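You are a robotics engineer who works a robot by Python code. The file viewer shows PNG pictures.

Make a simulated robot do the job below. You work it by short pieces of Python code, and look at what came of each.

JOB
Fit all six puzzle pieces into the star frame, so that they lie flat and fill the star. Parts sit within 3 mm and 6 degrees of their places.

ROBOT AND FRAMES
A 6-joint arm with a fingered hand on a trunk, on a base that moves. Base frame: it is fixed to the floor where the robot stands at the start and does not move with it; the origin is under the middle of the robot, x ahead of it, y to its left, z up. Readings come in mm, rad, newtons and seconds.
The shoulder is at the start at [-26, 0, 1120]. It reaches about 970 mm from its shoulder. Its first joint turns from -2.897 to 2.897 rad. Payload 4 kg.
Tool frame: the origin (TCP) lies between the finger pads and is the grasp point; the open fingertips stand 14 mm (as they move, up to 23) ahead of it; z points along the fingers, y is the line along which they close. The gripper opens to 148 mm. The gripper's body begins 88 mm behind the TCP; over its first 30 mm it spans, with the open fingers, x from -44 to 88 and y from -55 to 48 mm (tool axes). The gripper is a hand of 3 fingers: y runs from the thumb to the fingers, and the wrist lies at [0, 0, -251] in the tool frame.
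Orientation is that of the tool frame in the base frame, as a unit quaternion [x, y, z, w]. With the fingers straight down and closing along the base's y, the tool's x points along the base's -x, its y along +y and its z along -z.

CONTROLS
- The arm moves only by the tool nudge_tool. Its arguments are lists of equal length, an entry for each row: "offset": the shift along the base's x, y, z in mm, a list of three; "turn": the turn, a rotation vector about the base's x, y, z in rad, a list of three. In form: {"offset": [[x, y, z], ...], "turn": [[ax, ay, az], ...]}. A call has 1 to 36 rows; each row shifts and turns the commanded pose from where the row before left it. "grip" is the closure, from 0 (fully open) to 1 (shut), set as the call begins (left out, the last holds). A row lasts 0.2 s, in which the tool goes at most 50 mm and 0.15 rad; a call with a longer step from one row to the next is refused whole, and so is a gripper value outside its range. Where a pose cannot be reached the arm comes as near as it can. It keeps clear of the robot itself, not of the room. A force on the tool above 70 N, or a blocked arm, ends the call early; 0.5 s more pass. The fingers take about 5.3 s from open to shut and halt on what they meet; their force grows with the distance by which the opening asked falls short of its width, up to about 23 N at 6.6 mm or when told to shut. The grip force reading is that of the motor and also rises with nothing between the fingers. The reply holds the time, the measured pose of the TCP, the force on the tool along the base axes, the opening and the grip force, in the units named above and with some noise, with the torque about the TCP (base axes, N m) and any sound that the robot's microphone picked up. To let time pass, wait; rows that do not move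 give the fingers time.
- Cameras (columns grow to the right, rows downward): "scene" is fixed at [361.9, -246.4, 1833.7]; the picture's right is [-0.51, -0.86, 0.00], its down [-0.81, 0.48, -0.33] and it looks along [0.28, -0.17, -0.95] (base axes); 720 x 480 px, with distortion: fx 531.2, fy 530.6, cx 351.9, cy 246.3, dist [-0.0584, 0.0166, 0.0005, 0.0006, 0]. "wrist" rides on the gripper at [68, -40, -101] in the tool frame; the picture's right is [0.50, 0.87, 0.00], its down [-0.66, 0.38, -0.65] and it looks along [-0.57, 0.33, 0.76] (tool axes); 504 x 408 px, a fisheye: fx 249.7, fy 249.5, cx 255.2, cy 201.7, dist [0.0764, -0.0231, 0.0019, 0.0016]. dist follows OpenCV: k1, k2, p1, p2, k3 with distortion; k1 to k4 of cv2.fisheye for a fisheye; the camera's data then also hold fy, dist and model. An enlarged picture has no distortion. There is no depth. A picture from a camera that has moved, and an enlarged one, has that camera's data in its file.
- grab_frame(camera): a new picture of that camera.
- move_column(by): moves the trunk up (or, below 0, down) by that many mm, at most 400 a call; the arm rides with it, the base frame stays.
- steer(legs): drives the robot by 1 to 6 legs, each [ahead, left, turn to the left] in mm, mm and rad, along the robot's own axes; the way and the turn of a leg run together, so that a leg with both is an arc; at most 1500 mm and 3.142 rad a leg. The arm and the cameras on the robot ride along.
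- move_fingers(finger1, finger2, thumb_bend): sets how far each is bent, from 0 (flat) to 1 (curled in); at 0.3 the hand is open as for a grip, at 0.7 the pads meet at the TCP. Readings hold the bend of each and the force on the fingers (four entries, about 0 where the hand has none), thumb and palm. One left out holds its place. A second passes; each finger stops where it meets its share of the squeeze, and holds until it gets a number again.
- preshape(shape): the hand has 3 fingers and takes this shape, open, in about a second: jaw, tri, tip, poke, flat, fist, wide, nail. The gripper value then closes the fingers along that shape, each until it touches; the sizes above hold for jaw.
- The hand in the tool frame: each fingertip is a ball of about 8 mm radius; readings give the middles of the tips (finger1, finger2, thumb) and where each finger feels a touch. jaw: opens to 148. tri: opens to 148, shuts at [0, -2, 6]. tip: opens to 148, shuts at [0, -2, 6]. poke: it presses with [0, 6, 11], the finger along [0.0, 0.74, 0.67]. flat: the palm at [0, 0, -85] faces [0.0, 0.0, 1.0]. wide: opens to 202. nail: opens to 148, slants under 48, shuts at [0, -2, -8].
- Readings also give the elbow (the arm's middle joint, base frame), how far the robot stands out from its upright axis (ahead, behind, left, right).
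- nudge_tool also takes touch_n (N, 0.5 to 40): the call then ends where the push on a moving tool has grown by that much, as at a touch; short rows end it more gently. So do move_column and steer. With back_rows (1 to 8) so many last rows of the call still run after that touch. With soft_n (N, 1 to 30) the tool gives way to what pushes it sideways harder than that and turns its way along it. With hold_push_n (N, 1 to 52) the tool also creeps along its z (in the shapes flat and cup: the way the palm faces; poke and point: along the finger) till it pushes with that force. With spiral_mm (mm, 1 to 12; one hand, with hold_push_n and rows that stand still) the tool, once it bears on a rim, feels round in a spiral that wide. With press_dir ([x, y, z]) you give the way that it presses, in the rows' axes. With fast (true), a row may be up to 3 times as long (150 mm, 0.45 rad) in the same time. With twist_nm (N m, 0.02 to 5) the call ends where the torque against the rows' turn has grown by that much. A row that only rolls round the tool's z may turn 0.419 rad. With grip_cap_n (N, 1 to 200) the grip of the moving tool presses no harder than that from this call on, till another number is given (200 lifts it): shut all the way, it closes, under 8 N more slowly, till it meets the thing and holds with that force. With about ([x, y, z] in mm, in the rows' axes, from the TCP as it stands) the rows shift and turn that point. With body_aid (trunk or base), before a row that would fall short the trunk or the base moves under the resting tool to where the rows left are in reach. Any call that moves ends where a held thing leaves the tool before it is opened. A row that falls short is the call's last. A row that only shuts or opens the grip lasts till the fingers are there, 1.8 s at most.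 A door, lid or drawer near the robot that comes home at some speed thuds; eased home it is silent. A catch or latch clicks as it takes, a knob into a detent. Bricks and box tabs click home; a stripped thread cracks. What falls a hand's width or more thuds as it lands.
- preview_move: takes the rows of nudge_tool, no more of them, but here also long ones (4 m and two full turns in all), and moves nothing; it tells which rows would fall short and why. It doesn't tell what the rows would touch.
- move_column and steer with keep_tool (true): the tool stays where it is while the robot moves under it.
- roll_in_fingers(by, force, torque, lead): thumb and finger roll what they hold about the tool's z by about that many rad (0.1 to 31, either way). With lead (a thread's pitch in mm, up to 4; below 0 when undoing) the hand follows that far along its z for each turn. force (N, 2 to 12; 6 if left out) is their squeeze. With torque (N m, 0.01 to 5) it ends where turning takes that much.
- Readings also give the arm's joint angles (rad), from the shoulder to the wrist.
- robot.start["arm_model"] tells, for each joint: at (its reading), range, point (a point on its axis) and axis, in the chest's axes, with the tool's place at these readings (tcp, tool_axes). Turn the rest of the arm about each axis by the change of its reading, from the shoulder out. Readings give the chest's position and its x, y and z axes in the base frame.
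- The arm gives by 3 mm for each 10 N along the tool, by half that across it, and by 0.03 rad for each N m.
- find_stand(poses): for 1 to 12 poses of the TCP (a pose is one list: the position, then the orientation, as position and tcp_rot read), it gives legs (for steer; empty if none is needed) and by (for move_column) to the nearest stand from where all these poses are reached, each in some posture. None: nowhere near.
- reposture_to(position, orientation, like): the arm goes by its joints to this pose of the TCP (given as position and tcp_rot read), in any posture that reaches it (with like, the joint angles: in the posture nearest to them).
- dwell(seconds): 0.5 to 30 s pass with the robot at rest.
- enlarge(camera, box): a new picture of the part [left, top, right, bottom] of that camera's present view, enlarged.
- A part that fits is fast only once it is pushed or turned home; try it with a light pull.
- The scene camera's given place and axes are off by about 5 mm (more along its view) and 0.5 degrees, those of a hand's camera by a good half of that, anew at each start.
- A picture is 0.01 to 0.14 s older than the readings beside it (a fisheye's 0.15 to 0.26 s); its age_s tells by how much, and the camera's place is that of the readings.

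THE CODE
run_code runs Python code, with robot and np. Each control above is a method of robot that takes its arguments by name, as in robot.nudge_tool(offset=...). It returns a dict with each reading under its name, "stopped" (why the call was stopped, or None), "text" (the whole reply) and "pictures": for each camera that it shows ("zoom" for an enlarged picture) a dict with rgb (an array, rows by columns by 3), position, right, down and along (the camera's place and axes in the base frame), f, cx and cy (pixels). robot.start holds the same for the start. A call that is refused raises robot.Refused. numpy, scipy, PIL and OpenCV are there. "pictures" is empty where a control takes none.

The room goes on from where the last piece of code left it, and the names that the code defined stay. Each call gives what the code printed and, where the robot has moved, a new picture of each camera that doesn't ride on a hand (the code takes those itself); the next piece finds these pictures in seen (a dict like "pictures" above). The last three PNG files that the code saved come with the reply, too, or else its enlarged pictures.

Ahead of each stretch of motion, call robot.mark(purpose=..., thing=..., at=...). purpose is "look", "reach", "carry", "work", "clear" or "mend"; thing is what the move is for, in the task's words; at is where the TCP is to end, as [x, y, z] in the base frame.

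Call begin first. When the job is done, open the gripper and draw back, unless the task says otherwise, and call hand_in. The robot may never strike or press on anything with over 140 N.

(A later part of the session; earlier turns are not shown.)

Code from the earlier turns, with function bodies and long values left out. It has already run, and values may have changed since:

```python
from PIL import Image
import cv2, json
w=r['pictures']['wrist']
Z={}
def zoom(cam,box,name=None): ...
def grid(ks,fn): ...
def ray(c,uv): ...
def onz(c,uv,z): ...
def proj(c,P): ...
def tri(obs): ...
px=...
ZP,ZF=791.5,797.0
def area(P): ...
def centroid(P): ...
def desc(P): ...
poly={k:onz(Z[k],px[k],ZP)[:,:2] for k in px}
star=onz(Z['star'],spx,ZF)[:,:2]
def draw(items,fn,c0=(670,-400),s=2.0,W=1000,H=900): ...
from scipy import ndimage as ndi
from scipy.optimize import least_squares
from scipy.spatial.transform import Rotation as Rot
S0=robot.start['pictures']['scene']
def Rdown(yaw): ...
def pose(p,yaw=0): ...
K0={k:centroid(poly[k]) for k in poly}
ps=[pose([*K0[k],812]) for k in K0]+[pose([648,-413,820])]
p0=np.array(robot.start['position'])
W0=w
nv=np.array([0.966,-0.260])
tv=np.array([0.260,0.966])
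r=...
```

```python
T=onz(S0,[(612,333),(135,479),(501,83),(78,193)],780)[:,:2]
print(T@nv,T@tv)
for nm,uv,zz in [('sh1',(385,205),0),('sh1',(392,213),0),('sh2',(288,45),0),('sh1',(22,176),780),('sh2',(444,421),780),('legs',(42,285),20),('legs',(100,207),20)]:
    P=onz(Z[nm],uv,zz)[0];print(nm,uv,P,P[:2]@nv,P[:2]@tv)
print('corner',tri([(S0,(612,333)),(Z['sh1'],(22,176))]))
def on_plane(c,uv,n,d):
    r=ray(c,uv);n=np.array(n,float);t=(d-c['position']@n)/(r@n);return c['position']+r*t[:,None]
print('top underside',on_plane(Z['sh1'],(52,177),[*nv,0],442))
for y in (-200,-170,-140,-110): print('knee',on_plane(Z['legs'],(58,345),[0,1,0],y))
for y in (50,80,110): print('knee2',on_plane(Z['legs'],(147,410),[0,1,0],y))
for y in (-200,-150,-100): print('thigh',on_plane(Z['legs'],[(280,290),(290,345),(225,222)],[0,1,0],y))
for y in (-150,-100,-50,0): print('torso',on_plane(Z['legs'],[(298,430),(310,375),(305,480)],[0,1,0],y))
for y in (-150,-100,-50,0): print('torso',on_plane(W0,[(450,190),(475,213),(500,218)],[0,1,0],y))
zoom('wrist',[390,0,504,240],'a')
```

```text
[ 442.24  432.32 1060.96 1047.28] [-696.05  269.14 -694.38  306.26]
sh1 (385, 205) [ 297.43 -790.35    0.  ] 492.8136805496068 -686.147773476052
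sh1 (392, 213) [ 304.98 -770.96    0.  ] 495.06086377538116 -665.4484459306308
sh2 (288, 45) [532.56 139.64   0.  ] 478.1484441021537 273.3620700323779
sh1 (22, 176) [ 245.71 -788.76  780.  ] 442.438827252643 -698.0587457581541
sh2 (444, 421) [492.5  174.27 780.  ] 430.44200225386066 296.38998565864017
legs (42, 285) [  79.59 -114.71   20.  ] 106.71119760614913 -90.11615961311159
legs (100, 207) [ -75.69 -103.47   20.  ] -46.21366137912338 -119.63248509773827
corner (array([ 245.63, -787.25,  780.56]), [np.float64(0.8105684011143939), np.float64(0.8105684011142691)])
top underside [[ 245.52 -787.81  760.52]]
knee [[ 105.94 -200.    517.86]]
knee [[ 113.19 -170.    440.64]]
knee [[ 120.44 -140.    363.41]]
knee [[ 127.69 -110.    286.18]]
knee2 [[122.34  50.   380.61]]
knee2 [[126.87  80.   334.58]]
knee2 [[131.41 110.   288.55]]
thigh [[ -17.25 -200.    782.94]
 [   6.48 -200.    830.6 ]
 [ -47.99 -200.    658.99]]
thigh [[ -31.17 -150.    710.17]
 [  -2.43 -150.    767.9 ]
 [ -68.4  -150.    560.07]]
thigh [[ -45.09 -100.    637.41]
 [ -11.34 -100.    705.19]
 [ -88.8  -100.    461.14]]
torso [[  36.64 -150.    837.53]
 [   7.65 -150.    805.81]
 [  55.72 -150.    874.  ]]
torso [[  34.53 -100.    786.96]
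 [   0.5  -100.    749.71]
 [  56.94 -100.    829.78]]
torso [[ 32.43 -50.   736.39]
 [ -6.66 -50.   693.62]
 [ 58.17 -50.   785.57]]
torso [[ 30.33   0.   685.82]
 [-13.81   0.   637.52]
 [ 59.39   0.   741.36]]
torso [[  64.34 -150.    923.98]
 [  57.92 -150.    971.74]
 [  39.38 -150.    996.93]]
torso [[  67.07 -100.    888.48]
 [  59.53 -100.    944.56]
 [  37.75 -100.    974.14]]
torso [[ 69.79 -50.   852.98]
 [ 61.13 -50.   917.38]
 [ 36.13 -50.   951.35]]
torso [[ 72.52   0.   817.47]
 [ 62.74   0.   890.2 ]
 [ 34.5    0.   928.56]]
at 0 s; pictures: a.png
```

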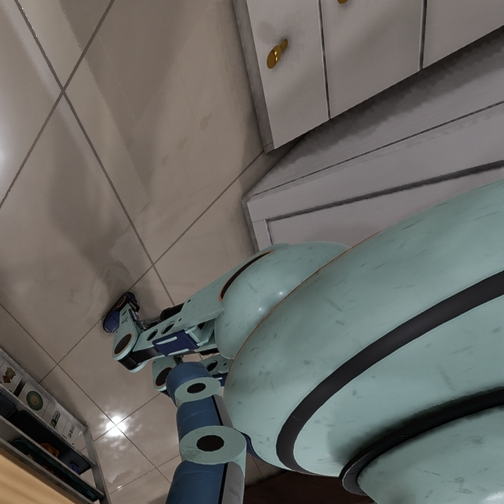

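```python
def prep(c,sig=0.8):
    if '_f' not in c:
        c['_f']=ndi.gaussian_filter(c['rgb'].astype(np.float32),(sig,sig,0))
    return c['_f']
def samp(im,pts):
    return np.stack([ndi.map_coordinates(im[...,k],[pts[...,1],pts[...,0]],order=1,mode='nearest') for k in range(im.shape[2])],-1)
def edge_pts(c,A,B,rng=5,n=16,lo=0.12,hi=0.88,thr=4,w=2):
    im=prep(c);H,W=im.shape[:2]
    s=np.linspace(lo,hi,n);P=A+(B-A)*s[:,None];q=proj(c,P);q2=proj(c,P+(B-A)*0.01)
    t=q2-q;t/=np.linalg.norm(t,axis=1)[:,None];nn=np.stack([-t[:,1],t[:,0]],1)
    o=np.arange(-rng-1,rng+1.01,0.25);out=[]
    for i in range(n):
        if not(rng+3<q[i,0]<W-rng-4 and rng+3<q[i,1]<H-rng-4): continue
        pts=q[i]+o[:,None,None]*nn[i]+np.arange(-w,w+1)[None,:,None]*t[i]
        pr=samp(im,pts).mean(1);g=np.linalg.norm(pr[4:]-pr[:-4],axis=1);oo=o[2:-2]
        j=np.argmax(g)
        if g[j]<thr or j<3 or j>len(g)-4: continue
        ww=np.clip(g[max(j-5,0):j+6]-0.6*g[j],0,None);d=(oo[max(j-5,0):j+6]*ww).sum()/ww.sum()
        out.append((*(q[i]+d*nn[i]),g[j],s[i]))
    return np.array(out).reshape(-1,4)
def outn(P,i):
    e=P[(i+1)%len(P)]-P[i];e=e/np.linalg.norm(e);return np.array([-e[1],e[0]]) # clockwise polygon
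def fitline(Q):
    keep=np.ones(len(Q),bool)
    for _ in range(4):
        m=Q[keep].mean(0);n=np.linalg.svd(Q[keep]-m)[2][1];r=(Q-m)@n
        keep=np.abs(r)<max(3*np.median(np.abs(r))*1.48,0.03)
    return n,m@n,r[keep].std()
def corners(lines):
    return np.array([np.linalg.solve(np.array([lines[i-1][0],lines[i][0]]),[lines[i-1][1],lines[i][1]]) for i in range(len(lines))])
TH=7.0
poly2={}
for k,P in poly.items():
    c=Z[k];ls=[];fl=[]
    for i in range(len(P)):
        vis=outn(P,i)@(c['position'][:2]-P[i])>0;z=ZP-TH if vis else ZP
        e=edge_pts(c,np.r_[P[i],z],np.r_[P[(i+1)%len(P)],z],n=30)
        ls.append(fitline(onz(c,e[:,:2],z)[:,:2]));fl.append(int(vis))
    poly2[k]=corners(ls);l,a=desc(poly2[k]);print(k,fl,np.array([x[2] for x in ls]),area(poly2[k]));print('  ',l,a)
ls=[];fl=[]
for i in range(16):
    vis=outn(star,i)@(S0['position'][:2]-star[i])<0;z=ZF-5.5 if vis else ZF;Q=[]
    for nm in ['s1','s2','s3','s4']:
        e=edge_pts(Z[nm],np.r_[star[i],z],np.r_[star[(i+1)%16],z],n=30,rng=6)
        if len(e): Q.append(onz(Z[nm],e[:,:2],z)[:,:2])
    ls.append(fitline(np.vstack(Q)));fl.append(int(vis))
star2=corners(ls);print(fl,np.array([x[2] for x in ls]));print(*desc(star2),sep='\n');print(np.linalg.norm(star2-star2.mean(0),axis=1),area(star2),star2.mean(0))
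print(np.array([abs(l[1]-l[0]@star2.mean(0)) for l in ls]))
```

```text
orange [0, 1, 1, 1, 1, 0, 0] [0.02 0.02 0.02 0.03 0.02 0.03 0.02] -3536.6539023627265
   [36.09 36.87 36.3  35.76 32.43 37.59 37.5 ] [103.44  89.91 225.06  89.84 100.38 154.13 137.23]
purple [0, 0, 1, 1, 0] [0.01 0.03 0.03 0.02 0.01] -2470.2225725216267
   [37.79 37.12 35.87 42.76 37.18] [102.32 122.05  99.13 112.8  103.7 ]
blue [0, 1, 1, 1, 0, 0] [0.01 0.03 0.01 0.01 0.03 0.01] -3129.5319660370296
   [56.46 36.07 36.44 36.17 34.3  41.25] [112.47  50.75 225.27  89.68 114.47 127.36]
code13:27: RuntimeWarning: Mean of empty slice.
  m=Q[keep].mean(0);n=np.linalg.svd(Q[keep]-m)[2][1];r=(Q-m)@n
numpy/_core/_methods.py:136: RuntimeWarning: invalid value encountered in divide
  ret = um.true_divide(
numpy/_core/fromnumeric.py:3860: RuntimeWarning: Mean of empty slice.
  return _methods._mean(a, axis=axis, dtype=dtype,
numpy/_core/_methods.py:144: RuntimeWarning: invalid value encountered in scalar divide
  ret = ret.dtype.type(ret / rcount)
numpy/_core/_methods.py:222: RuntimeWarning: Degrees of freedom <= 0 for slice
  ret = _var(a, axis=axis, dtype=dtype, out=out, ddof=ddof,
numpy/_core/_methods.py:180: RuntimeWarning: invalid value encountered in divide
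  arrmean = um.true_divide(arrmean, div, out=arrmean,
numpy/_core/_methods.py:214: RuntimeWarning: invalid value encountered in scalar divide
  ret = ret.dtype.type(ret / rcount)
yellow [0, 0, 0, 1, 1, 1, 0] [0.01 0.01 0.01  nan 0.05 0.27 0.02] nan
   [35.93 36.51   nan   nan   nan 39.35 34.97] [nan nan nan nan nan nan nan]
red [0, 0, 1, 1, 0] [0.01 0.01 0.01 0.01 0.01] -2189.361238271784
   [37.31 36.52 36.55 34.38 36.14] [121.74 101.29  99.43 127.68  89.85]
green [0, 1, 1, 1, 0, 0] [0.02 0.03 0.03 0.3  0.07 0.01] -2776.5027629755714
   [36.15 37.   35.23 56.5  37.31 32.27] [125.02  89.92 225.12  38.43 135.41 106.1 ]
[1, 1, 1, 1, 0, 1, 0, 0, 0, 0, 1, 0, 1, 1, 1, 1] [0.77 0.02 0.58 0.03 0.02 0.05 0.02 0.01 0.02 0.02 0.06 0.03 0.02 0.06 0.03 0.02]
[38.97 32.58 37.04 36.36 36.53 36.8  36.69 36.71 36.74 37.08 37.17 36.15 36.32 37.07 37.31 37.31]
[ 92.26 222.72  91.89 223.04  90.16 224.77  90.12 224.96  90.15 224.85  90.07 225.09  89.91 225.34  89.61 225.07]
[89.1  69.05 87.87 67.85 88.5  67.87 88.66 67.89 88.67 67.94 88.99 68.12 88.76 68.1  89.13 67.88] -18490.015428520564 [ 647.84 -413.62]
[65.72 62.66 63.63 62.59 62.74 62.77 62.73 62.73 62.84 62.77 63.16 62.66 62.76 62.92 62.69 62.71]
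at 0 s; pictures: none, as the robot has not moved
```

```python
def show(r):
    print({k:r[k] for k in ['stopped','time_s','position','tcp_rot','contact_force','wrist_torque','grip_width','grasp_force','finger forces','fingertips','joint angles'] if k in r})
goal=200*nv-233*tv; th=-0.255
d=goal-np.array([2.5,1.5])
# arc: body-frame displacement that ends at goal
M=np.array([[np.sin(th),-(1-np.cos(th))],[1-np.cos(th),np.sin(th)]])/th
leg=np.linalg.solve(M,d);print(goal,leg)
e=goal+Rot.from_euler('z',th).apply(p0)[:2]
robot.mark(purpose='reach',thing='puzzle pieces on the table',at=[float(e[0]),float(e[1]),1024.])
r=robot.steer(legs=[[float(leg[0]),float(leg[1]),th]]);print(r['text'])
W1=robot.grab_frame(camera='wrist')['pictures']['wrist'];Image.fromarray(W1['rgb']).save('a.png')
zoom('wrist',[230,10,450,200],'b')
```

```text
[ 132.62 -277.08] [ 164.93 -260.48]
time_s: 3.2
position: [144.7, -689.5, 1024.3]
tcp_rot: [0.128, 0.992, 0.0, 0.0]
contact_force: [-0.4, 0.2, -0.9]
wrist_torque: [-0.03, 0.0, -0.01]
grip_width: 147.7
grasp_force: 0.0
shape: jaw
bend: [0.3, 0.3, 0.3]
finger forces: [0.0, 0.1, 0.0, 0.0, 0.0, 0.1]
fingertips: [[70.8, 40.9, 6.4], [-70.7, 41.4, 5.5], [-0.2, -81.5, 5.9]]
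joint angles: [1.276, 0.222, 0.0, 2.016, 0.173, 0.871, -2.955]
elbow: [158.0, -401.5, 1469.6]
trunk travel left (down, up): [-270.0, 47.0]
robot x, y, heading: [129.2, -277.1, -0.255]
stands out: [260.0, 281.0, 362.0, 488.0]
chest position: [76.7, -262.0, 1124.1]
chest axes: [[0.9583, -0.2506, -0.1371], [0.253, 0.9675, 0.0002], [0.1326, -0.0349, 0.9906]]
at 3 s; pictures: scene, a.png, b.png
```

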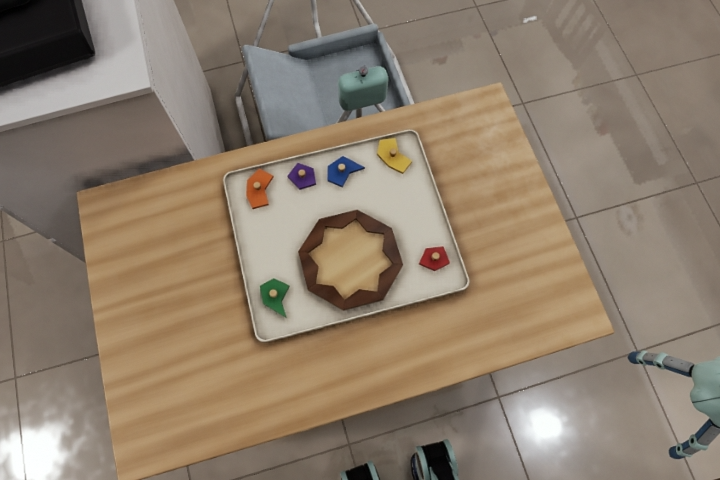

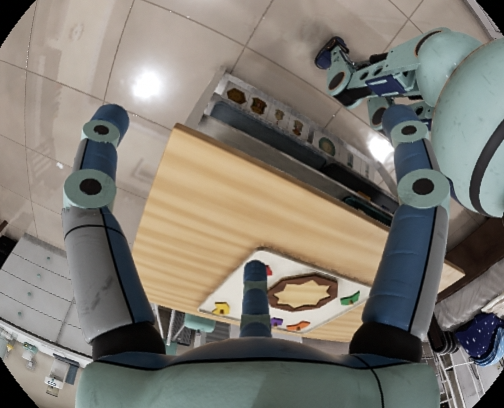

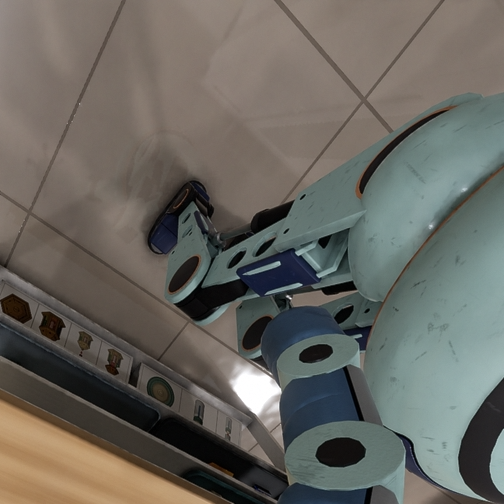

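```python
S1=seen['scene']
for zz in (350,420,500): 
    P=onz(S1,[(435,441),(358,465)],zz);print(zz,P[:,:2]@nv,P[:,:2]@tv)
print(np.array([129.2,-277.1])@nv,np.array([129.2,-277.1])@tv)
print('rack foot',tri([(W1,(222,68)),(Z['sh1'],(385,205))]))
for a,b in [((236,96),(155,66)),((259,106),(176,80)),((327,146),(241,134))]:
    P,rs=tri([(W1,a),(W0,b)]);print(P,P[:2]@nv,rs)
print('teal',tri([(W1,(200,323)),(S1,(363,88))]))
zoom('wrist',[205,245,375,340],'w1')
zoom('wrist',[170,50,400,240],'b')
```

```text
350 [320.7  319.22] [-345.81 -133.64]
420 [325.09 323.67] [-336.28 -134.12]
500 [330.1  328.77] [-325.4  -134.68]
196.8532 -234.0866
rack foot (array([ 307.49, -798.91,  -26.87]), [np.float64(4.038504178176581), np.float64(4.038504178176742)])
[ 391.39 -708.14   92.21] 562.1999400750168 [np.float64(3.2619193185709547), np.float64(3.261919318570906)]
[ 409.55 -603.58   91.71] 552.5535855704321 [np.float64(3.155071314160228), np.float64(3.155071314160397)]
[ 495.65 -250.83  111.08] 544.0174221837708 [np.float64(1.7183176424745694), np.float64(1.7183176424744517)]
teal (array([1010.68, -668.08,  762.52]), [np.float64(4.523294993794389), np.float64(4.523294993794399)])
at 3 s; pictures: w1.png, b.png
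```

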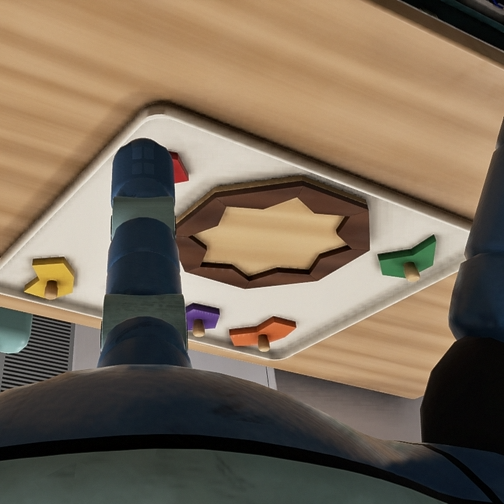

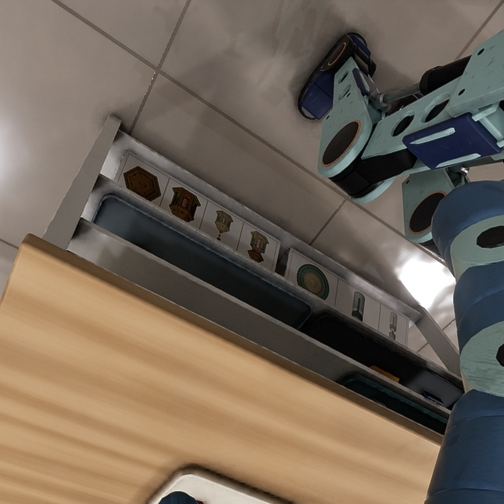

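```python
zoom('wrist',[262,265,345,315],'w1s');zoom('wrist',[335,283,367,313],'w1g');zoom('wrist',[268,310,316,338],'w1o');zoom('wrist',[206,294,236,322],'w1y')
robot.mark(purpose='reach',thing='puzzle pieces on the table',at=[237.,-713.,1024.])
r=robot.steer(legs=[[95,0,0]]);print(r['text'])
W2=robot.grab_frame(camera='wrist')['pictures']['wrist'];Image.fromarray(W2['rgb']).save('a.png')
```

```text
time_s: 6.2
position: [169.7, -696.7, 1023.5]
tcp_rot: [0.128, 0.992, 0.0, 0.0]
contact_force: [0.3, -0.3, -0.1]
wrist_torque: [-0.01, -0.01, -0.01]
grip_width: 147.7
grasp_force: 0.1
shape: jaw
bend: [0.3, 0.3, 0.3]
finger forces: [0.0, 0.1, 0.0, 0.1, 0.0, 0.0]
fingertips: [[70.8, 40.9, 6.4], [-70.7, 41.4, 5.5], [-0.2, -81.5, 5.9]]
joint angles: [1.276, 0.222, 0.0, 2.016, 0.173, 0.871, -2.955]
elbow: [180.6, -405.6, 1469.7]
trunk travel left (down, up): [-270.0, 47.0]
robot x, y, heading: [156.4, -283.9, -0.261]
stands out: [260.0, 281.0, 362.0, 488.0]
chest position: [104.1, -270.5, 1124.5]
chest axes: [[0.9583, -0.2507, -0.1371], [0.2531, 0.9674, 0.0], [0.1326, -0.0347, 0.9906]]
stops so far: 1
stopped in leg 1: the robot was blocked (the scanner: something stands in the base's way); the commanded pose is now the measured one
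at 6 s; pictures: scene, w1o.png, w1y.png, a.png
```

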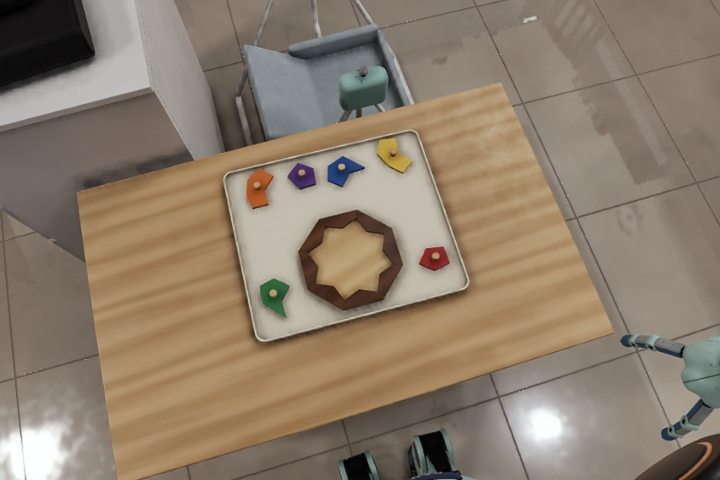

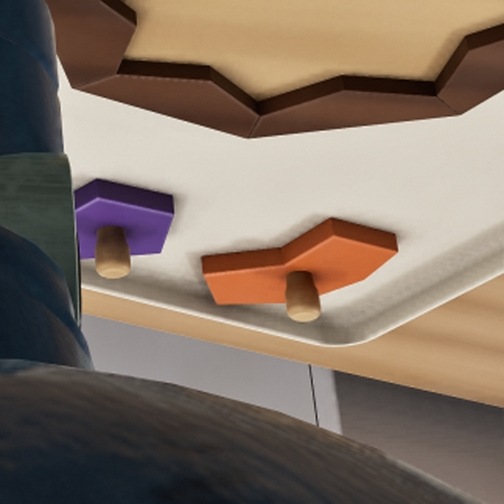

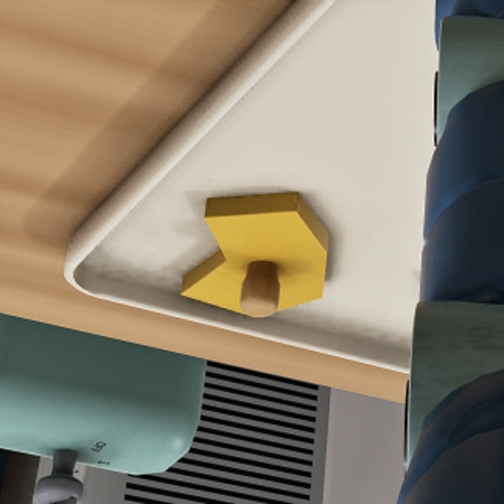

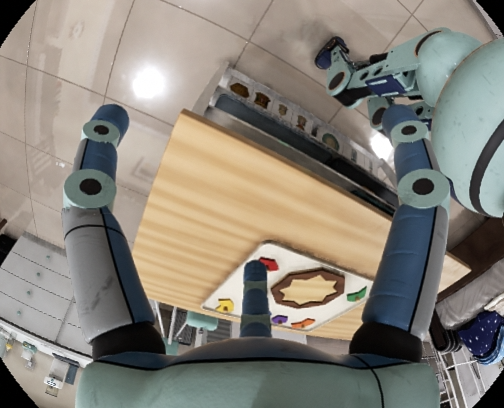

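```python
for i in range(6):
    r=robot.grab_frame(camera='wrist');c=r['pictures']['wrist']
    print(c['position'].tolist(),c['right'].tolist(),c['along'].tolist(),r.get('position'),r.get('time_s'))
print(r.keys())
zoom('wrist',[266,258,350,315],'w2s');zoom('wrist',[340,280,372,310],'w2g');zoom('wrist',[268,308,320,336],'w2o');zoom('wrist',[208,292,238,320],'w2y');zoom('wrist',[250,247,286,281],'w2r')
Image.fromarray(Z['w2s']['rgb']).save('a.png')
```

```text
[91.9, -719.9, 1126.9] [-0.264, 0.9646, 0.0002] [0.6306, 0.1727, -0.7566] None None
[91.9, -719.9, 1126.9] [-0.264, 0.9646, 0.0002] [0.6306, 0.1727, -0.7566] None None
[91.9, -719.9, 1126.9] [-0.264, 0.9646, 0.0002] [0.6306, 0.1727, -0.7566] None None
[91.9, -719.9, 1126.9] [-0.264, 0.9646, 0.0002] [0.6306, 0.1727, -0.7566] None None
[91.9, -719.9, 1126.9] [-0.264, 0.9646, 0.0002] [0.6306, 0.1727, -0.7566] None None
[91.9, -719.9, 1126.9] [-0.264, 0.9646, 0.0002] [0.6306, 0.1727, -0.7566] None None
dict_keys(['stopped', 'text', 'taken', 'pictures'])
at 6 s; pictures: w2y.png, w2r.png, a.png
```

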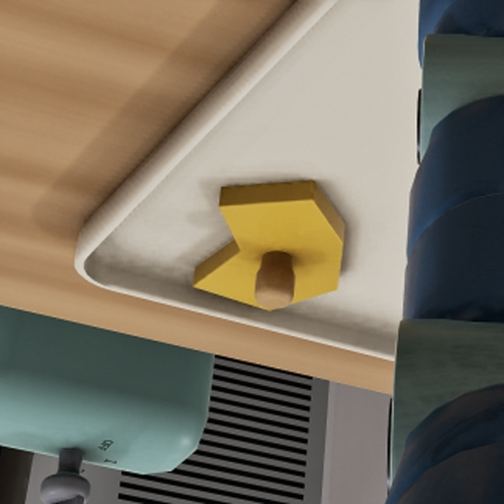

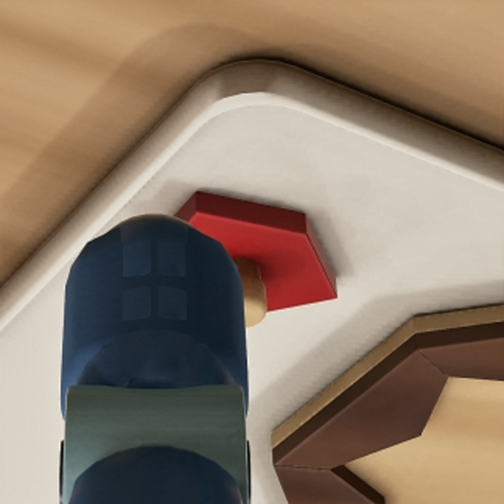

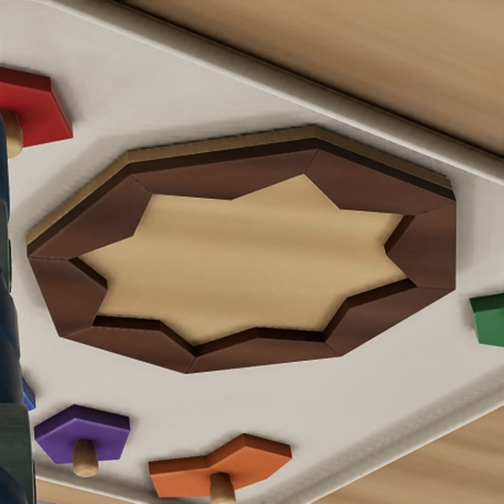

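```python
import copy
KS=list(poly)
def camR(c):
    R=np.stack([c['right'],c['down'],c['along']],1);u,_,vt=np.linalg.svd(R);return u@vt
ST={'S':[Z[k] for k in KS+['s1','s2','s3','s4','star']],'w0':[Z['wg'],Z['ws']],'w1':[Z[k] for k in('w1s','w1g','w1o','w1y')],'w2':[Z[k] for k in('w2s','w2g','w2o','w2y','w2r')]}
poly2['yellow']=poly['yellow'].copy()
sc=star2.mean(0);a0=np.angle(np.mean([np.exp(1j*(np.arctan2(*(star2[i]-sc)[::-1])+i*np.pi/8)) for i in range(4,16)]))
Rout=np.linalg.norm(onz(Z['star'],[(385,39),(523,112),(568,259),(150,207),(233,76)],ZF)[:,:2]-sc,axis=1);print(Rout,a0)
PM={'sc':np.zeros(6),'he':np.zeros(6),'star':np.array([*sc,a0*100,62.72,Rout.mean()]),'z':np.array([784.5,7.0,12.5,6.0])} # tray z, piece th, frame height, pocket depth
for k in KS: PM[k]=poly2[k].ravel().copy()
for s in ST:
    if s!='S': PM['n'+s]=np.zeros(6)
def stpose(s,P=None,c=None):
    P=P or PM;c=c or ST[s][0];R=camR(c);t=np.array(c['position'],float)
    h=P['sc'] if s=='S' else P['he']
    t=t+R@h[:3];R=R@Rot.from_rotvec(h[3:]/1000).as_matrix()
    if 'n'+s in P:
        n=P['n'+s];t=t+n[:3];R=Rot.from_rotvec(n[3:]/1000).as_matrix()@R
    return R,t
def withpose(c,R,t):
    prep(c);d=dict(c);d.update(right=R[:,0],down=R[:,1],along=R[:,2],position=t);return d
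def starpoly(P=None):
    P=P or PM;x,y,a,ap,ro=P['star'];a=a/100;i=np.arange(16);r=np.where(i%2==0,ap*2**.5,ap/np.cos(np.pi/8));an=a-i*np.pi/8
    u=np.stack([np.cos(an),np.sin(an)],1)
    return u*r[:,None]+[x,y],u[::2]*ro+[x,y]
def lift(Q,z): return np.c_[Q,np.full(len(Q),z)]
def verts(P=None):
    P=P or PM;z0,th,fh,dp=P['z'];si,so=starpoly(P)
    V={('in',1):lift(si,z0+fh),('in',0):lift(si,z0+fh-dp),('out',1):lift(so,z0+fh),('out',0):lift(so,z0+fh-dp)}
    for k in KS:
        Q=P[k].reshape(-1,2);V[k,1]=lift(Q,z0+th);V[k,0]=lift(Q,z0)
    return V
from matplotlib.path import Path
```

```text
[108.5  108.85 108.42 107.95 108.61] -0.6706624157461855
Traceback (most recent call last):
  File "code18", line 34, in <module>
    from matplotlib.path import Path
ModuleNotFoundError: No module named 'matplotlib'
at 6 s; pictures: none, as the robot has not moved
```

```python
def cls(rgb):
    rgb=np.clip(np.atleast_2d(rgb),0,255).astype(np.float32)/255
    h,s,v=cv2.cvtColor(rgb[None],cv2.COLOR_RGB2HSV)[0].T
    return {'orange':(h>8)&(h<30)&(s>.6)&(v>.2),'purple':(h>255)&(h<305)&(s>.35),'blue':(h>210)&(h<240)&(s>.55),
     'yellow':(h>34)&(h<56)&(s>.66),'red':((h>340)|(h<10))&(s>.6),'green':(h>95)&(h<160)&(s>.35),
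     'frame':((h<32)|(h>335))&(v<.5),'light':((h>20)&(h<70)&(s<.68)&(v>.25))|((s<.15)&(v>.35))}
def sidecols(c,e,A,B,o3,d=4):
    P=A+(B-A)*e[:,3:4];q=proj(c,P);t=proj(c,P+(B-A)*.01)-q;t/=np.linalg.norm(t,axis=1)[:,None];n=np.stack([-t[:,1],t[:,0]],1)
    n*=np.sign(((proj(c,P+o3*.3)-q)*n).sum(1))[:,None]
    im=prep(c);return cls(samp(im,e[:,:2]-n*d)),cls(samp(im,e[:,:2]+n*d))
def camrays(c,uv):
    d=np.c_[(uv[:,0]-c['cx'])/c['f'],(uv[:,1]-c['cy'])/c['f'],np.ones(len(uv))];return d/np.linalg.norm(d,axis=1)[:,None]
def detect(c,key,top,bot,rng,n=14,free=False):
    out=[];N=len(top)
    for i in range(N):
        j=(i+1)%N
        if min((top[i]-c['position'])@c['along'],(top[j]-c['position'])@c['along'])<15: continue
        o=np.cross(top[i]-bot[i],top[j]-top[i]);o/=np.linalg.norm(o)
        if key=='in': o=-o
        vis=o@(c['position']-top[i])>0
        a,b,m=proj(c,np.array([top[i],top[j],(bot[i]+bot[j])/2]));t=(b-a)/np.linalg.norm(b-a);wd=abs((m-a)@[-t[1],t[0]])
        if vis and wd<5: continue
        if key=='out' and vis: continue
        for lev in ([0,1] if vis else [1]):
            rr=rng
            if vis and lev==1:
                if wd<rng+5: continue
            A,B=(top if lev else bot)[[i,j]]
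            e=edge_pts(c,A,B,rng=rr,n=n,thr=3)
            if not len(e): continue
            ci,co=sidecols(c,e,A,B,o);own='frame' if key in('in','out') else key
            ok=ci[own]&(co[own] if (vis and lev==1) else (~co[own] if free else co['light']))
            if ok.sum()>=2: out.append(dict(key=key,i=i,j=j,lev=lev,vis=vis,uv=e[ok,:2],s=e[ok,3],rays=camrays(c,e[ok,:2]),w=0.5 if vis else 1.0))
    return out
HID={}
def gather(rng,sts=None):
    V=verts();O=[]
    for s in sts or ST:
        R,t=stpose(s)
        for ii,c0 in enumerate(ST[s]):
            c=withpose(c0,R,t)
            for key in ['in','out']+KS:
                if key in HID.get(s,[]): continue
                for o in detect(c,key,V[key,1],V[key,0],rng): o.update(st=s,im=ii);O.append(o)
    return O
def eres(o,R,t,A,B):
    d=o['rays']@R.T;n=np.cross(d,B-A);n/=np.linalg.norm(n,axis=1)[:,None];return n@(A-t)
PRI={'sc':np.r_[5,5,8,9,9,9.],'he':np.r_[3,3,4,5,5,5.]}
def ba(O):
    keys=list(PM);sz=np.cumsum([0]+[len(PM[k]) for k in keys]);x0=np.concatenate([PM[k] for k in keys])
    V=verts();vk=list(V);off=dict(zip(vk,np.cumsum([0]+[len(V[k]) for k in vk])));sl=list(ST)
    rep=lambda f:np.concatenate([np.full(len(o['uv']),f(o)) for o in O])
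    ia=rep(lambda o:off[o['key'],o['lev']]+o['i']);ib=rep(lambda o:off[o['key'],o['lev']]+o['j']);si=rep(lambda o:sl.index(o['st']));w=rep(lambda o:o['w']);rays=np.vstack([o['rays'] for o in O])
    def raw(P):
        V=verts(P);VV=np.vstack([V[k] for k in vk]);ps=[stpose(s,P) for s in sl];R=np.array([p[0] for p in ps])[si];t=np.array([p[1] for p in ps])[si]
        d=np.einsum('nij,nj->ni',R,rays);n=np.cross(d,VV[ib]-VV[ia]);n/=np.linalg.norm(n,axis=1)[:,None];return (n*(VV[ia]-t)).sum(1)
    def un(x): return {k:x[sz[i]:sz[i+1]] for i,k in enumerate(keys)}
    def f(x):
        P=un(x);r=raw(P)/0.2;r=np.sign(r)*np.sqrt(np.log1p(r*r))*w*0.6
        pr=[P[k]/PRI[k] for k in PRI]+[P[k]/np.r_[.4,.4,.4,.7,.7,.7] for k in keys if k[0]=='n']+[(x-x0)/20]
        return np.concatenate([r]+pr)
    s=least_squares(f,x0,max_nfev=25);PM.update({k:v.copy() for k,v in un(s.x).items()});r=raw(PM)
    print(len(r),{st:round(float(np.median(np.abs(r[si==i]))),3) for i,st in enumerate(sl)})
def overlay(c,sets,O=None):
    im=c['rgb'].copy()
    for P,col in sets:
        if ((P-c['position'])@c['along']).min()<5: continue
        cv2.polylines(im,[np.round(np.clip(proj(c,P),-1e5,1e5)*16).astype(np.int32)],True,col,1,cv2.LINE_AA,4)
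    for o in O or []:
        for u in o['uv']: cv2.circle(im,(int(round(u[0])),int(round(u[1]))),1,(255,0,255),-1)
    return im
def ov(s,ii,O=None):
    c=withpose(ST[s][ii],*stpose(s));V=verts()
    return overlay(c,[(V[k],(0,255,255)) for k in V if k[1]==1],[o for o in O or [] if o['st']==s and o['im']==ii])
for rng in (12,8,5,3):
    O=gather(rng);ba(O)
print({k:v for k,v in PM.items() if k not in KS})
for k in KS: Q=PM[k].reshape(-1,2);print(k,centroid(Q),area(Q),*desc(Q))
Image.fromarray(np.vstack([np.hstack([ov('w2',0,O),ov('w2',3,O)]),np.hstack([ov('w0',1,O),ov('w1',2,O)])])).save('a.png')
```

```text
2945 {'S': 0.038, 'w0': 0.027, 'w1': 0.031, 'w2': 0.088}
3530 {'S': 0.041, 'w0': 0.032, 'w1': 0.039, 'w2': 0.086}
3982 {'S': 0.045, 'w0': 0.034, 'w1': 0.04, 'w2': 0.092}
4134 {'S': 0.044, 'w0': 0.033, 'w1': 0.04, 'w2': 0.094}
{'sc': array([-2.32, -0.15,  1.65, -1.03,  1.71,  0.49]), 'he': array([ 0.62, -1.02, -2.2 ,  0.47,  1.18,  3.53]), 'star': array([ 648.13, -413.12,  -67.13,   62.82,  108.71]), 'z': array([781.38,   7.78,  12.91,   5.9 ]), 'nw0': array([-0.05, -0.09, -0.22, -0.26,  0.5 , -0.35]), 'nw1': array([ 0.01,  0.1 , -0.02,  0.73, -0.51,  0.33]), 'nw2': array([ 0.03, -0.03,  0.25, -0.55, -0.01, -0.02])}
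orange [ 888.56 -324.02] -3514.4278264391323 [35.81 36.38 36.37 35.65 32.7  36.99 37.63] [103.05  90.42 224.55  90.3  100.01 154.39 137.28]
purple [ 864.7  -420.93] -2524.9369425842597 [37.76 36.84 37.89 41.24 38.75] [102.47 121.79  99.21 112.6  103.93]
blue [ 832.63 -501.35] -3119.9657331456838 [56.48 35.83 36.44 36.36 34.01 41.28] [112.56  50.43 225.59  89.74 114.49 127.19]
yellow [ 809.46 -618.1 ] -3301.0014401907974 [35.69 35.93 37.32 29.84 51.16 23.43 33.85] [109.95  89.62 225.34  89.88  97.47 157.72 130.01]
red [ 560.26 -563.28] -2211.427212138282 [37.41 37.34 34.95 36.11 35.85] [121.53 101.32  99.86 127.67  89.62]
green [ 661.89 -242.06] -2761.3068866509275 [35.9  36.49 35.22 55.74 37.68 32.14] [124.93  89.91 224.85  39.29 134.74 106.29]
at 6 s; pictures: a.png
```

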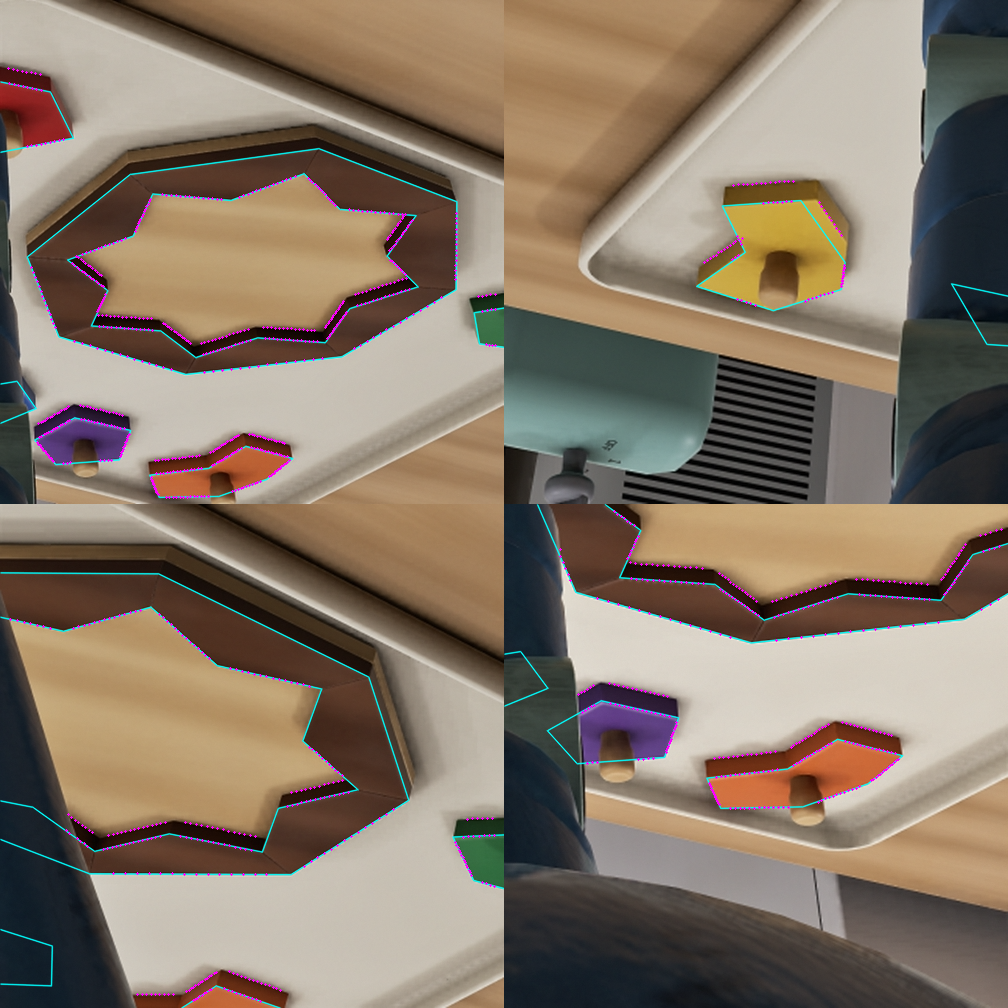

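```python
RS,tS=stpose('S')
for k in KS: PM[k]=onz(withpose(Z[k],RS,tS),px[k],PM['z'][0]+PM['z'][1])[:,:2].ravel()
for rng in (6,4,3):
    O=gather(rng);ba(O)
print({k:v for k,v in PM.items() if k not in KS})
for k in KS:
    Q=PM[k].reshape(-1,2);print(k,centroid(Q),area(Q),*desc(Q));print('   n',[sum(len(o['uv']) for o in O if o['key']==k and o['i']==i) for i in range(len(Q))])
# adjacency: piece edge -> star edge (for m=0) or other piece's edge
FE={'green':[(0,15),(1,0),(2,1)],'blue':[(1,2),(2,3),(3,4)],'yellow':[(0,5),(1,6),(2,7),(3,8)],'red':[(3,9),(4,10)],'orange':[(0,11),(1,12),(2,13),(3,14)],'purple':[]}
PE=[('green',3,'blue',0),('blue',4,'yellow',6),('yellow',4,'red',2),('red',0,'orange',6),('orange',4,'green',5),('green',4,'purple',2),('blue',5,'purple',3),('yellow',5,'purple',4),('red',1,'purple',0),('orange',5,'purple',1)]
def R2(a): return np.array([[np.cos(a),-np.sin(a)],[np.sin(a),np.cos(a)]])
def wrap(a): return (a+np.pi)%(2*np.pi)-np.pi
def local(k): Q=PM[k].reshape(-1,2);return Q-centroid(Q)
def put(k,p): return local(k)@R2(p[2]).T+p[:2]
def gaps(ps,m,only=None):
    si,_=starpoly();G={};Q={k:put(k,p) for k,p in ps.items()}
    for k in ps:
        if only and k!=only: continue
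        for i,j in FE[k]:
            j=(j+2*m)%16;G[k,i,'F']=(si[j]-Q[k][[i,(i+1)%len(Q[k])]])@outn(si,j)
    for a,i,b,j in PE:
        if a in ps and b in ps and (not only or only in(a,b)): G[a,i,b]=(Q[a][[i,(i+1)%len(Q[a])]]-Q[b][j])@outn(Q[b],j)
    return G
def rigid(A,B):
    a=A-A.mean(0);b=B-B.mean(0);th=np.arctan2((a[:,0]*b[:,1]-a[:,1]*b[:,0]).sum(),(a*b).sum());return np.r_[B.mean(0)-R2(th)@A.mean(0),th]
def layout(m):
    si,_=starpoly();ps={}
    for k in KS:
        if FE[k]:
            l=local(k);ps[k]=rigid(np.array([l[(i+d)%len(l)] for i,j in FE[k] for d in(0,1)]),np.array([si[(j+2*m+d)%16] for i,j in FE[k] for d in(0,1)]))
    l=local('purple');ps['purple']=rigid(np.array([l[(j+1)%5] for a,i,b,j in PE[5:]]),np.array([put(a,ps[a])[i] for a,i,b,j in PE[5:]]))
    def f(x):
        G=gaps({k:x[3*i:3*i+3] for i,k in enumerate(KS)},m);return np.concatenate([g-(x[18] if kk[2]=='F' else x[19]) for kk,g in G.items()])
    s=least_squares(f,np.r_[np.concatenate([ps[k] for k in KS]),.6,1.2]);x=s.x
    return {k:x[3*i:3*i+3] for i,k in enumerate(KS)},x[18:]
for m in range(8):
    ps,g=layout(m);d=np.degrees([wrap(ps[k][2]) for k in KS]);print(m,g,dict(zip(KS,d.round().tolist())),np.abs(d).sum().round())
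print(gaps(ps,7))
```

```text
3823 {'S': 0.043, 'w0': 0.033, 'w1': 0.039, 'w2': 0.092}
4037 {'S': 0.045, 'w0': 0.034, 'w1': 0.04, 'w2': 0.092}
4131 {'S': 0.044, 'w0': 0.033, 'w1': 0.039, 'w2': 0.094}
{'sc': array([-2.31, -0.15,  1.66, -1.04,  1.71,  0.49]), 'he': array([ 0.62, -1.02, -2.21,  0.47,  1.17,  3.53]), 'star': array([ 648.11, -413.13,  -67.13,   62.82,  108.71]), 'z': array([781.38,   7.78,  12.91,   5.9 ]), 'nw0': array([-0.05, -0.09, -0.22, -0.26,  0.5 , -0.35]), 'nw1': array([-0.  ,  0.1 , -0.  ,  0.71, -0.5 ,  0.34]), 'nw2': array([ 0.04, -0.02,  0.23, -0.53, -0.02, -0.02])}
orange [ 888.54 -324.03] -3514.2189712983527 [35.81 36.38 36.37 35.65 32.7  36.98 37.63] [103.04  90.42 224.55  90.29 100.01 154.39 137.28]
   n [81, 177, 135, 171, 56, 60, 54]
purple [ 864.67 -420.94] -2524.706433382409 [37.76 36.84 37.89 41.24 38.74] [102.47 121.79  99.21 112.6  103.93]
   n [52, 105, 121, 56, 56]
blue [ 832.59 -501.32] -3124.356460893119 [56.24 36.02 36.03 36.12 34.23 41.28] [112.56  51.25 224.54  90.17 114.3  127.18]
   n [22, 0, 0, 0, 28, 28]
yellow [ 807.25 -617.16] -3553.4799832057324 [35.69 35.91 37.27 35.64 36.   39.04 33.9 ] [109.95  89.6  225.3   90.25  97.19 157.95 129.76]
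   n [17, 27, 9, 44, 13, 54, 35]
red [ 560.24 -563.29] -2211.3678433254536 [37.41 37.34 34.95 36.11 35.85] [121.53 101.32  99.86 127.67  89.62]
   n [26, 18, 46, 22, 51]
green [ 661.87 -242.07] -2761.0626403226634 [35.89 36.49 35.22 55.72 37.68 32.14] [124.93  89.91 224.85  39.29 134.76 106.27]
   n [56, 119, 84, 28, 41, 75]
0 [0.53 1.26] {'orange': 156.0, 'purple': 147.0, 'blue': 62.0, 'yellow': -107.0, 'red': 17.0, 'green': 62.0} 551.0
1 [0.53 1.26] {'orange': 111.0, 'purple': 102.0, 'blue': 17.0, 'yellow': -152.0, 'red': -28.0, 'green': 17.0} 426.0
2 [0.53 1.26] {'orange': 66.0, 'purple': 57.0, 'blue': -28.0, 'yellow': 163.0, 'red': -73.0, 'green': -28.0} 414.0
3 [0.53 1.26] {'orange': 21.0, 'purple': 12.0, 'blue': -73.0, 'yellow': 118.0, 'red': -118.0, 'green': -73.0} 414.0
4 [0.53 1.26] {'orange': -24.0, 'purple': -33.0, 'blue': -118.0, 'yellow': 73.0, 'red': -163.0, 'green': -118.0} 529.0
5 [0.53 1.26] {'orange': -69.0, 'purple': -78.0, 'blue': -163.0, 'yellow': 28.0, 'red': 152.0, 'green': -163.0} 654.0
6 [0.53 1.26] {'orange': -114.0, 'purple': -123.0, 'blue': 152.0, 'yellow': -17.0, 'red': 107.0, 'green': 152.0} 666.0
7 [0.53 1.26] {'orange': -159.0, 'purple': -168.0, 'blue': 107.0, 'yellow': -62.0, 'red': 62.0, 'green': 107.0} 666.0
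{('orange', 0, 'F'): array([0.48, 0.6 ]), ('orange', 1, 'F'): array([0.57, 0.42]), ('orange', 2, 'F'): array([0.43, 0.56]), ('orange', 3, 'F'): array([0.6 , 0.56]), ('blue', 1, 'F'): array([0.53, 0.25]), ('blue', 2, 'F'): array([0.47, 0.48]), ('blue', 3, 'F'): array([0.64, 0.54]), ('yellow', 0, 'F'): array([0.47, 0.57]), ('yellow', 1, 'F'): array([0.53, 0.88]), ('yellow', 2, 'F'): array([0.39, 0.57]), ('yellow', 3, 'F'): array([0.38, 0.39]), ('red', 3, 'F'): array([0.64, 0.49]), ('red', 4, 'F'): array([0.49, 0.58]), ('green', 0, 'F'): array([0.6 , 0.52]), ('green', 1, 'F'): array([0.61, 0.59]), ('green', 2, 'F'): array([0.56, 0.63]), ('green', 3, 'blue'): array([1.28, 1.3 ]), ('blue', 4, 'yellow'): array([1.12, 1.37]), ('yellow', 4, 'red'): array([1.18, 1.43]), ('red', 0, 'orange'): array([1.21, 1.45]), ('orange', 4, 'green'): array([1.26, 1.33]), ('green', 4, 'purple'): array([1.42, 1.31]), ('blue', 5, 'purple'): array([1.21, 1.  ]), ('yellow', 5, 'purple'): array([1.23, 1.34]), ('red', 1, 'purple'): array([1.25, 1.28]), ('orange', 5, 'purple'): array([1.1 , 1.15])}
at 6 s; pictures: none, as the robot has not moved
```

```python
M=3;LAY,_=layout(M)
draw([(k,put(k,LAY[k])) for k in KS]+[('star',starpoly()[0])]+[(k,PM[k].reshape(-1,2)) for k in KS],'a.png',c0=(725,-430))
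ft=[zoom('wrist',b) for b in ([85,95,140,150],[228,250,283,305],[372,95,427,150])]
Image.fromarray(np.hstack([f['rgb'] for f in ft])).save('b.png')
fs=[zoom('scene',b) for b in ([610,320,670,360],[645,410,705,450])]
Image.fromarray(np.hstack([f['rgb'] for f in fs])).save('c.png')
```

```text
at 6 s; pictures: a.png, b.png, c.png
```

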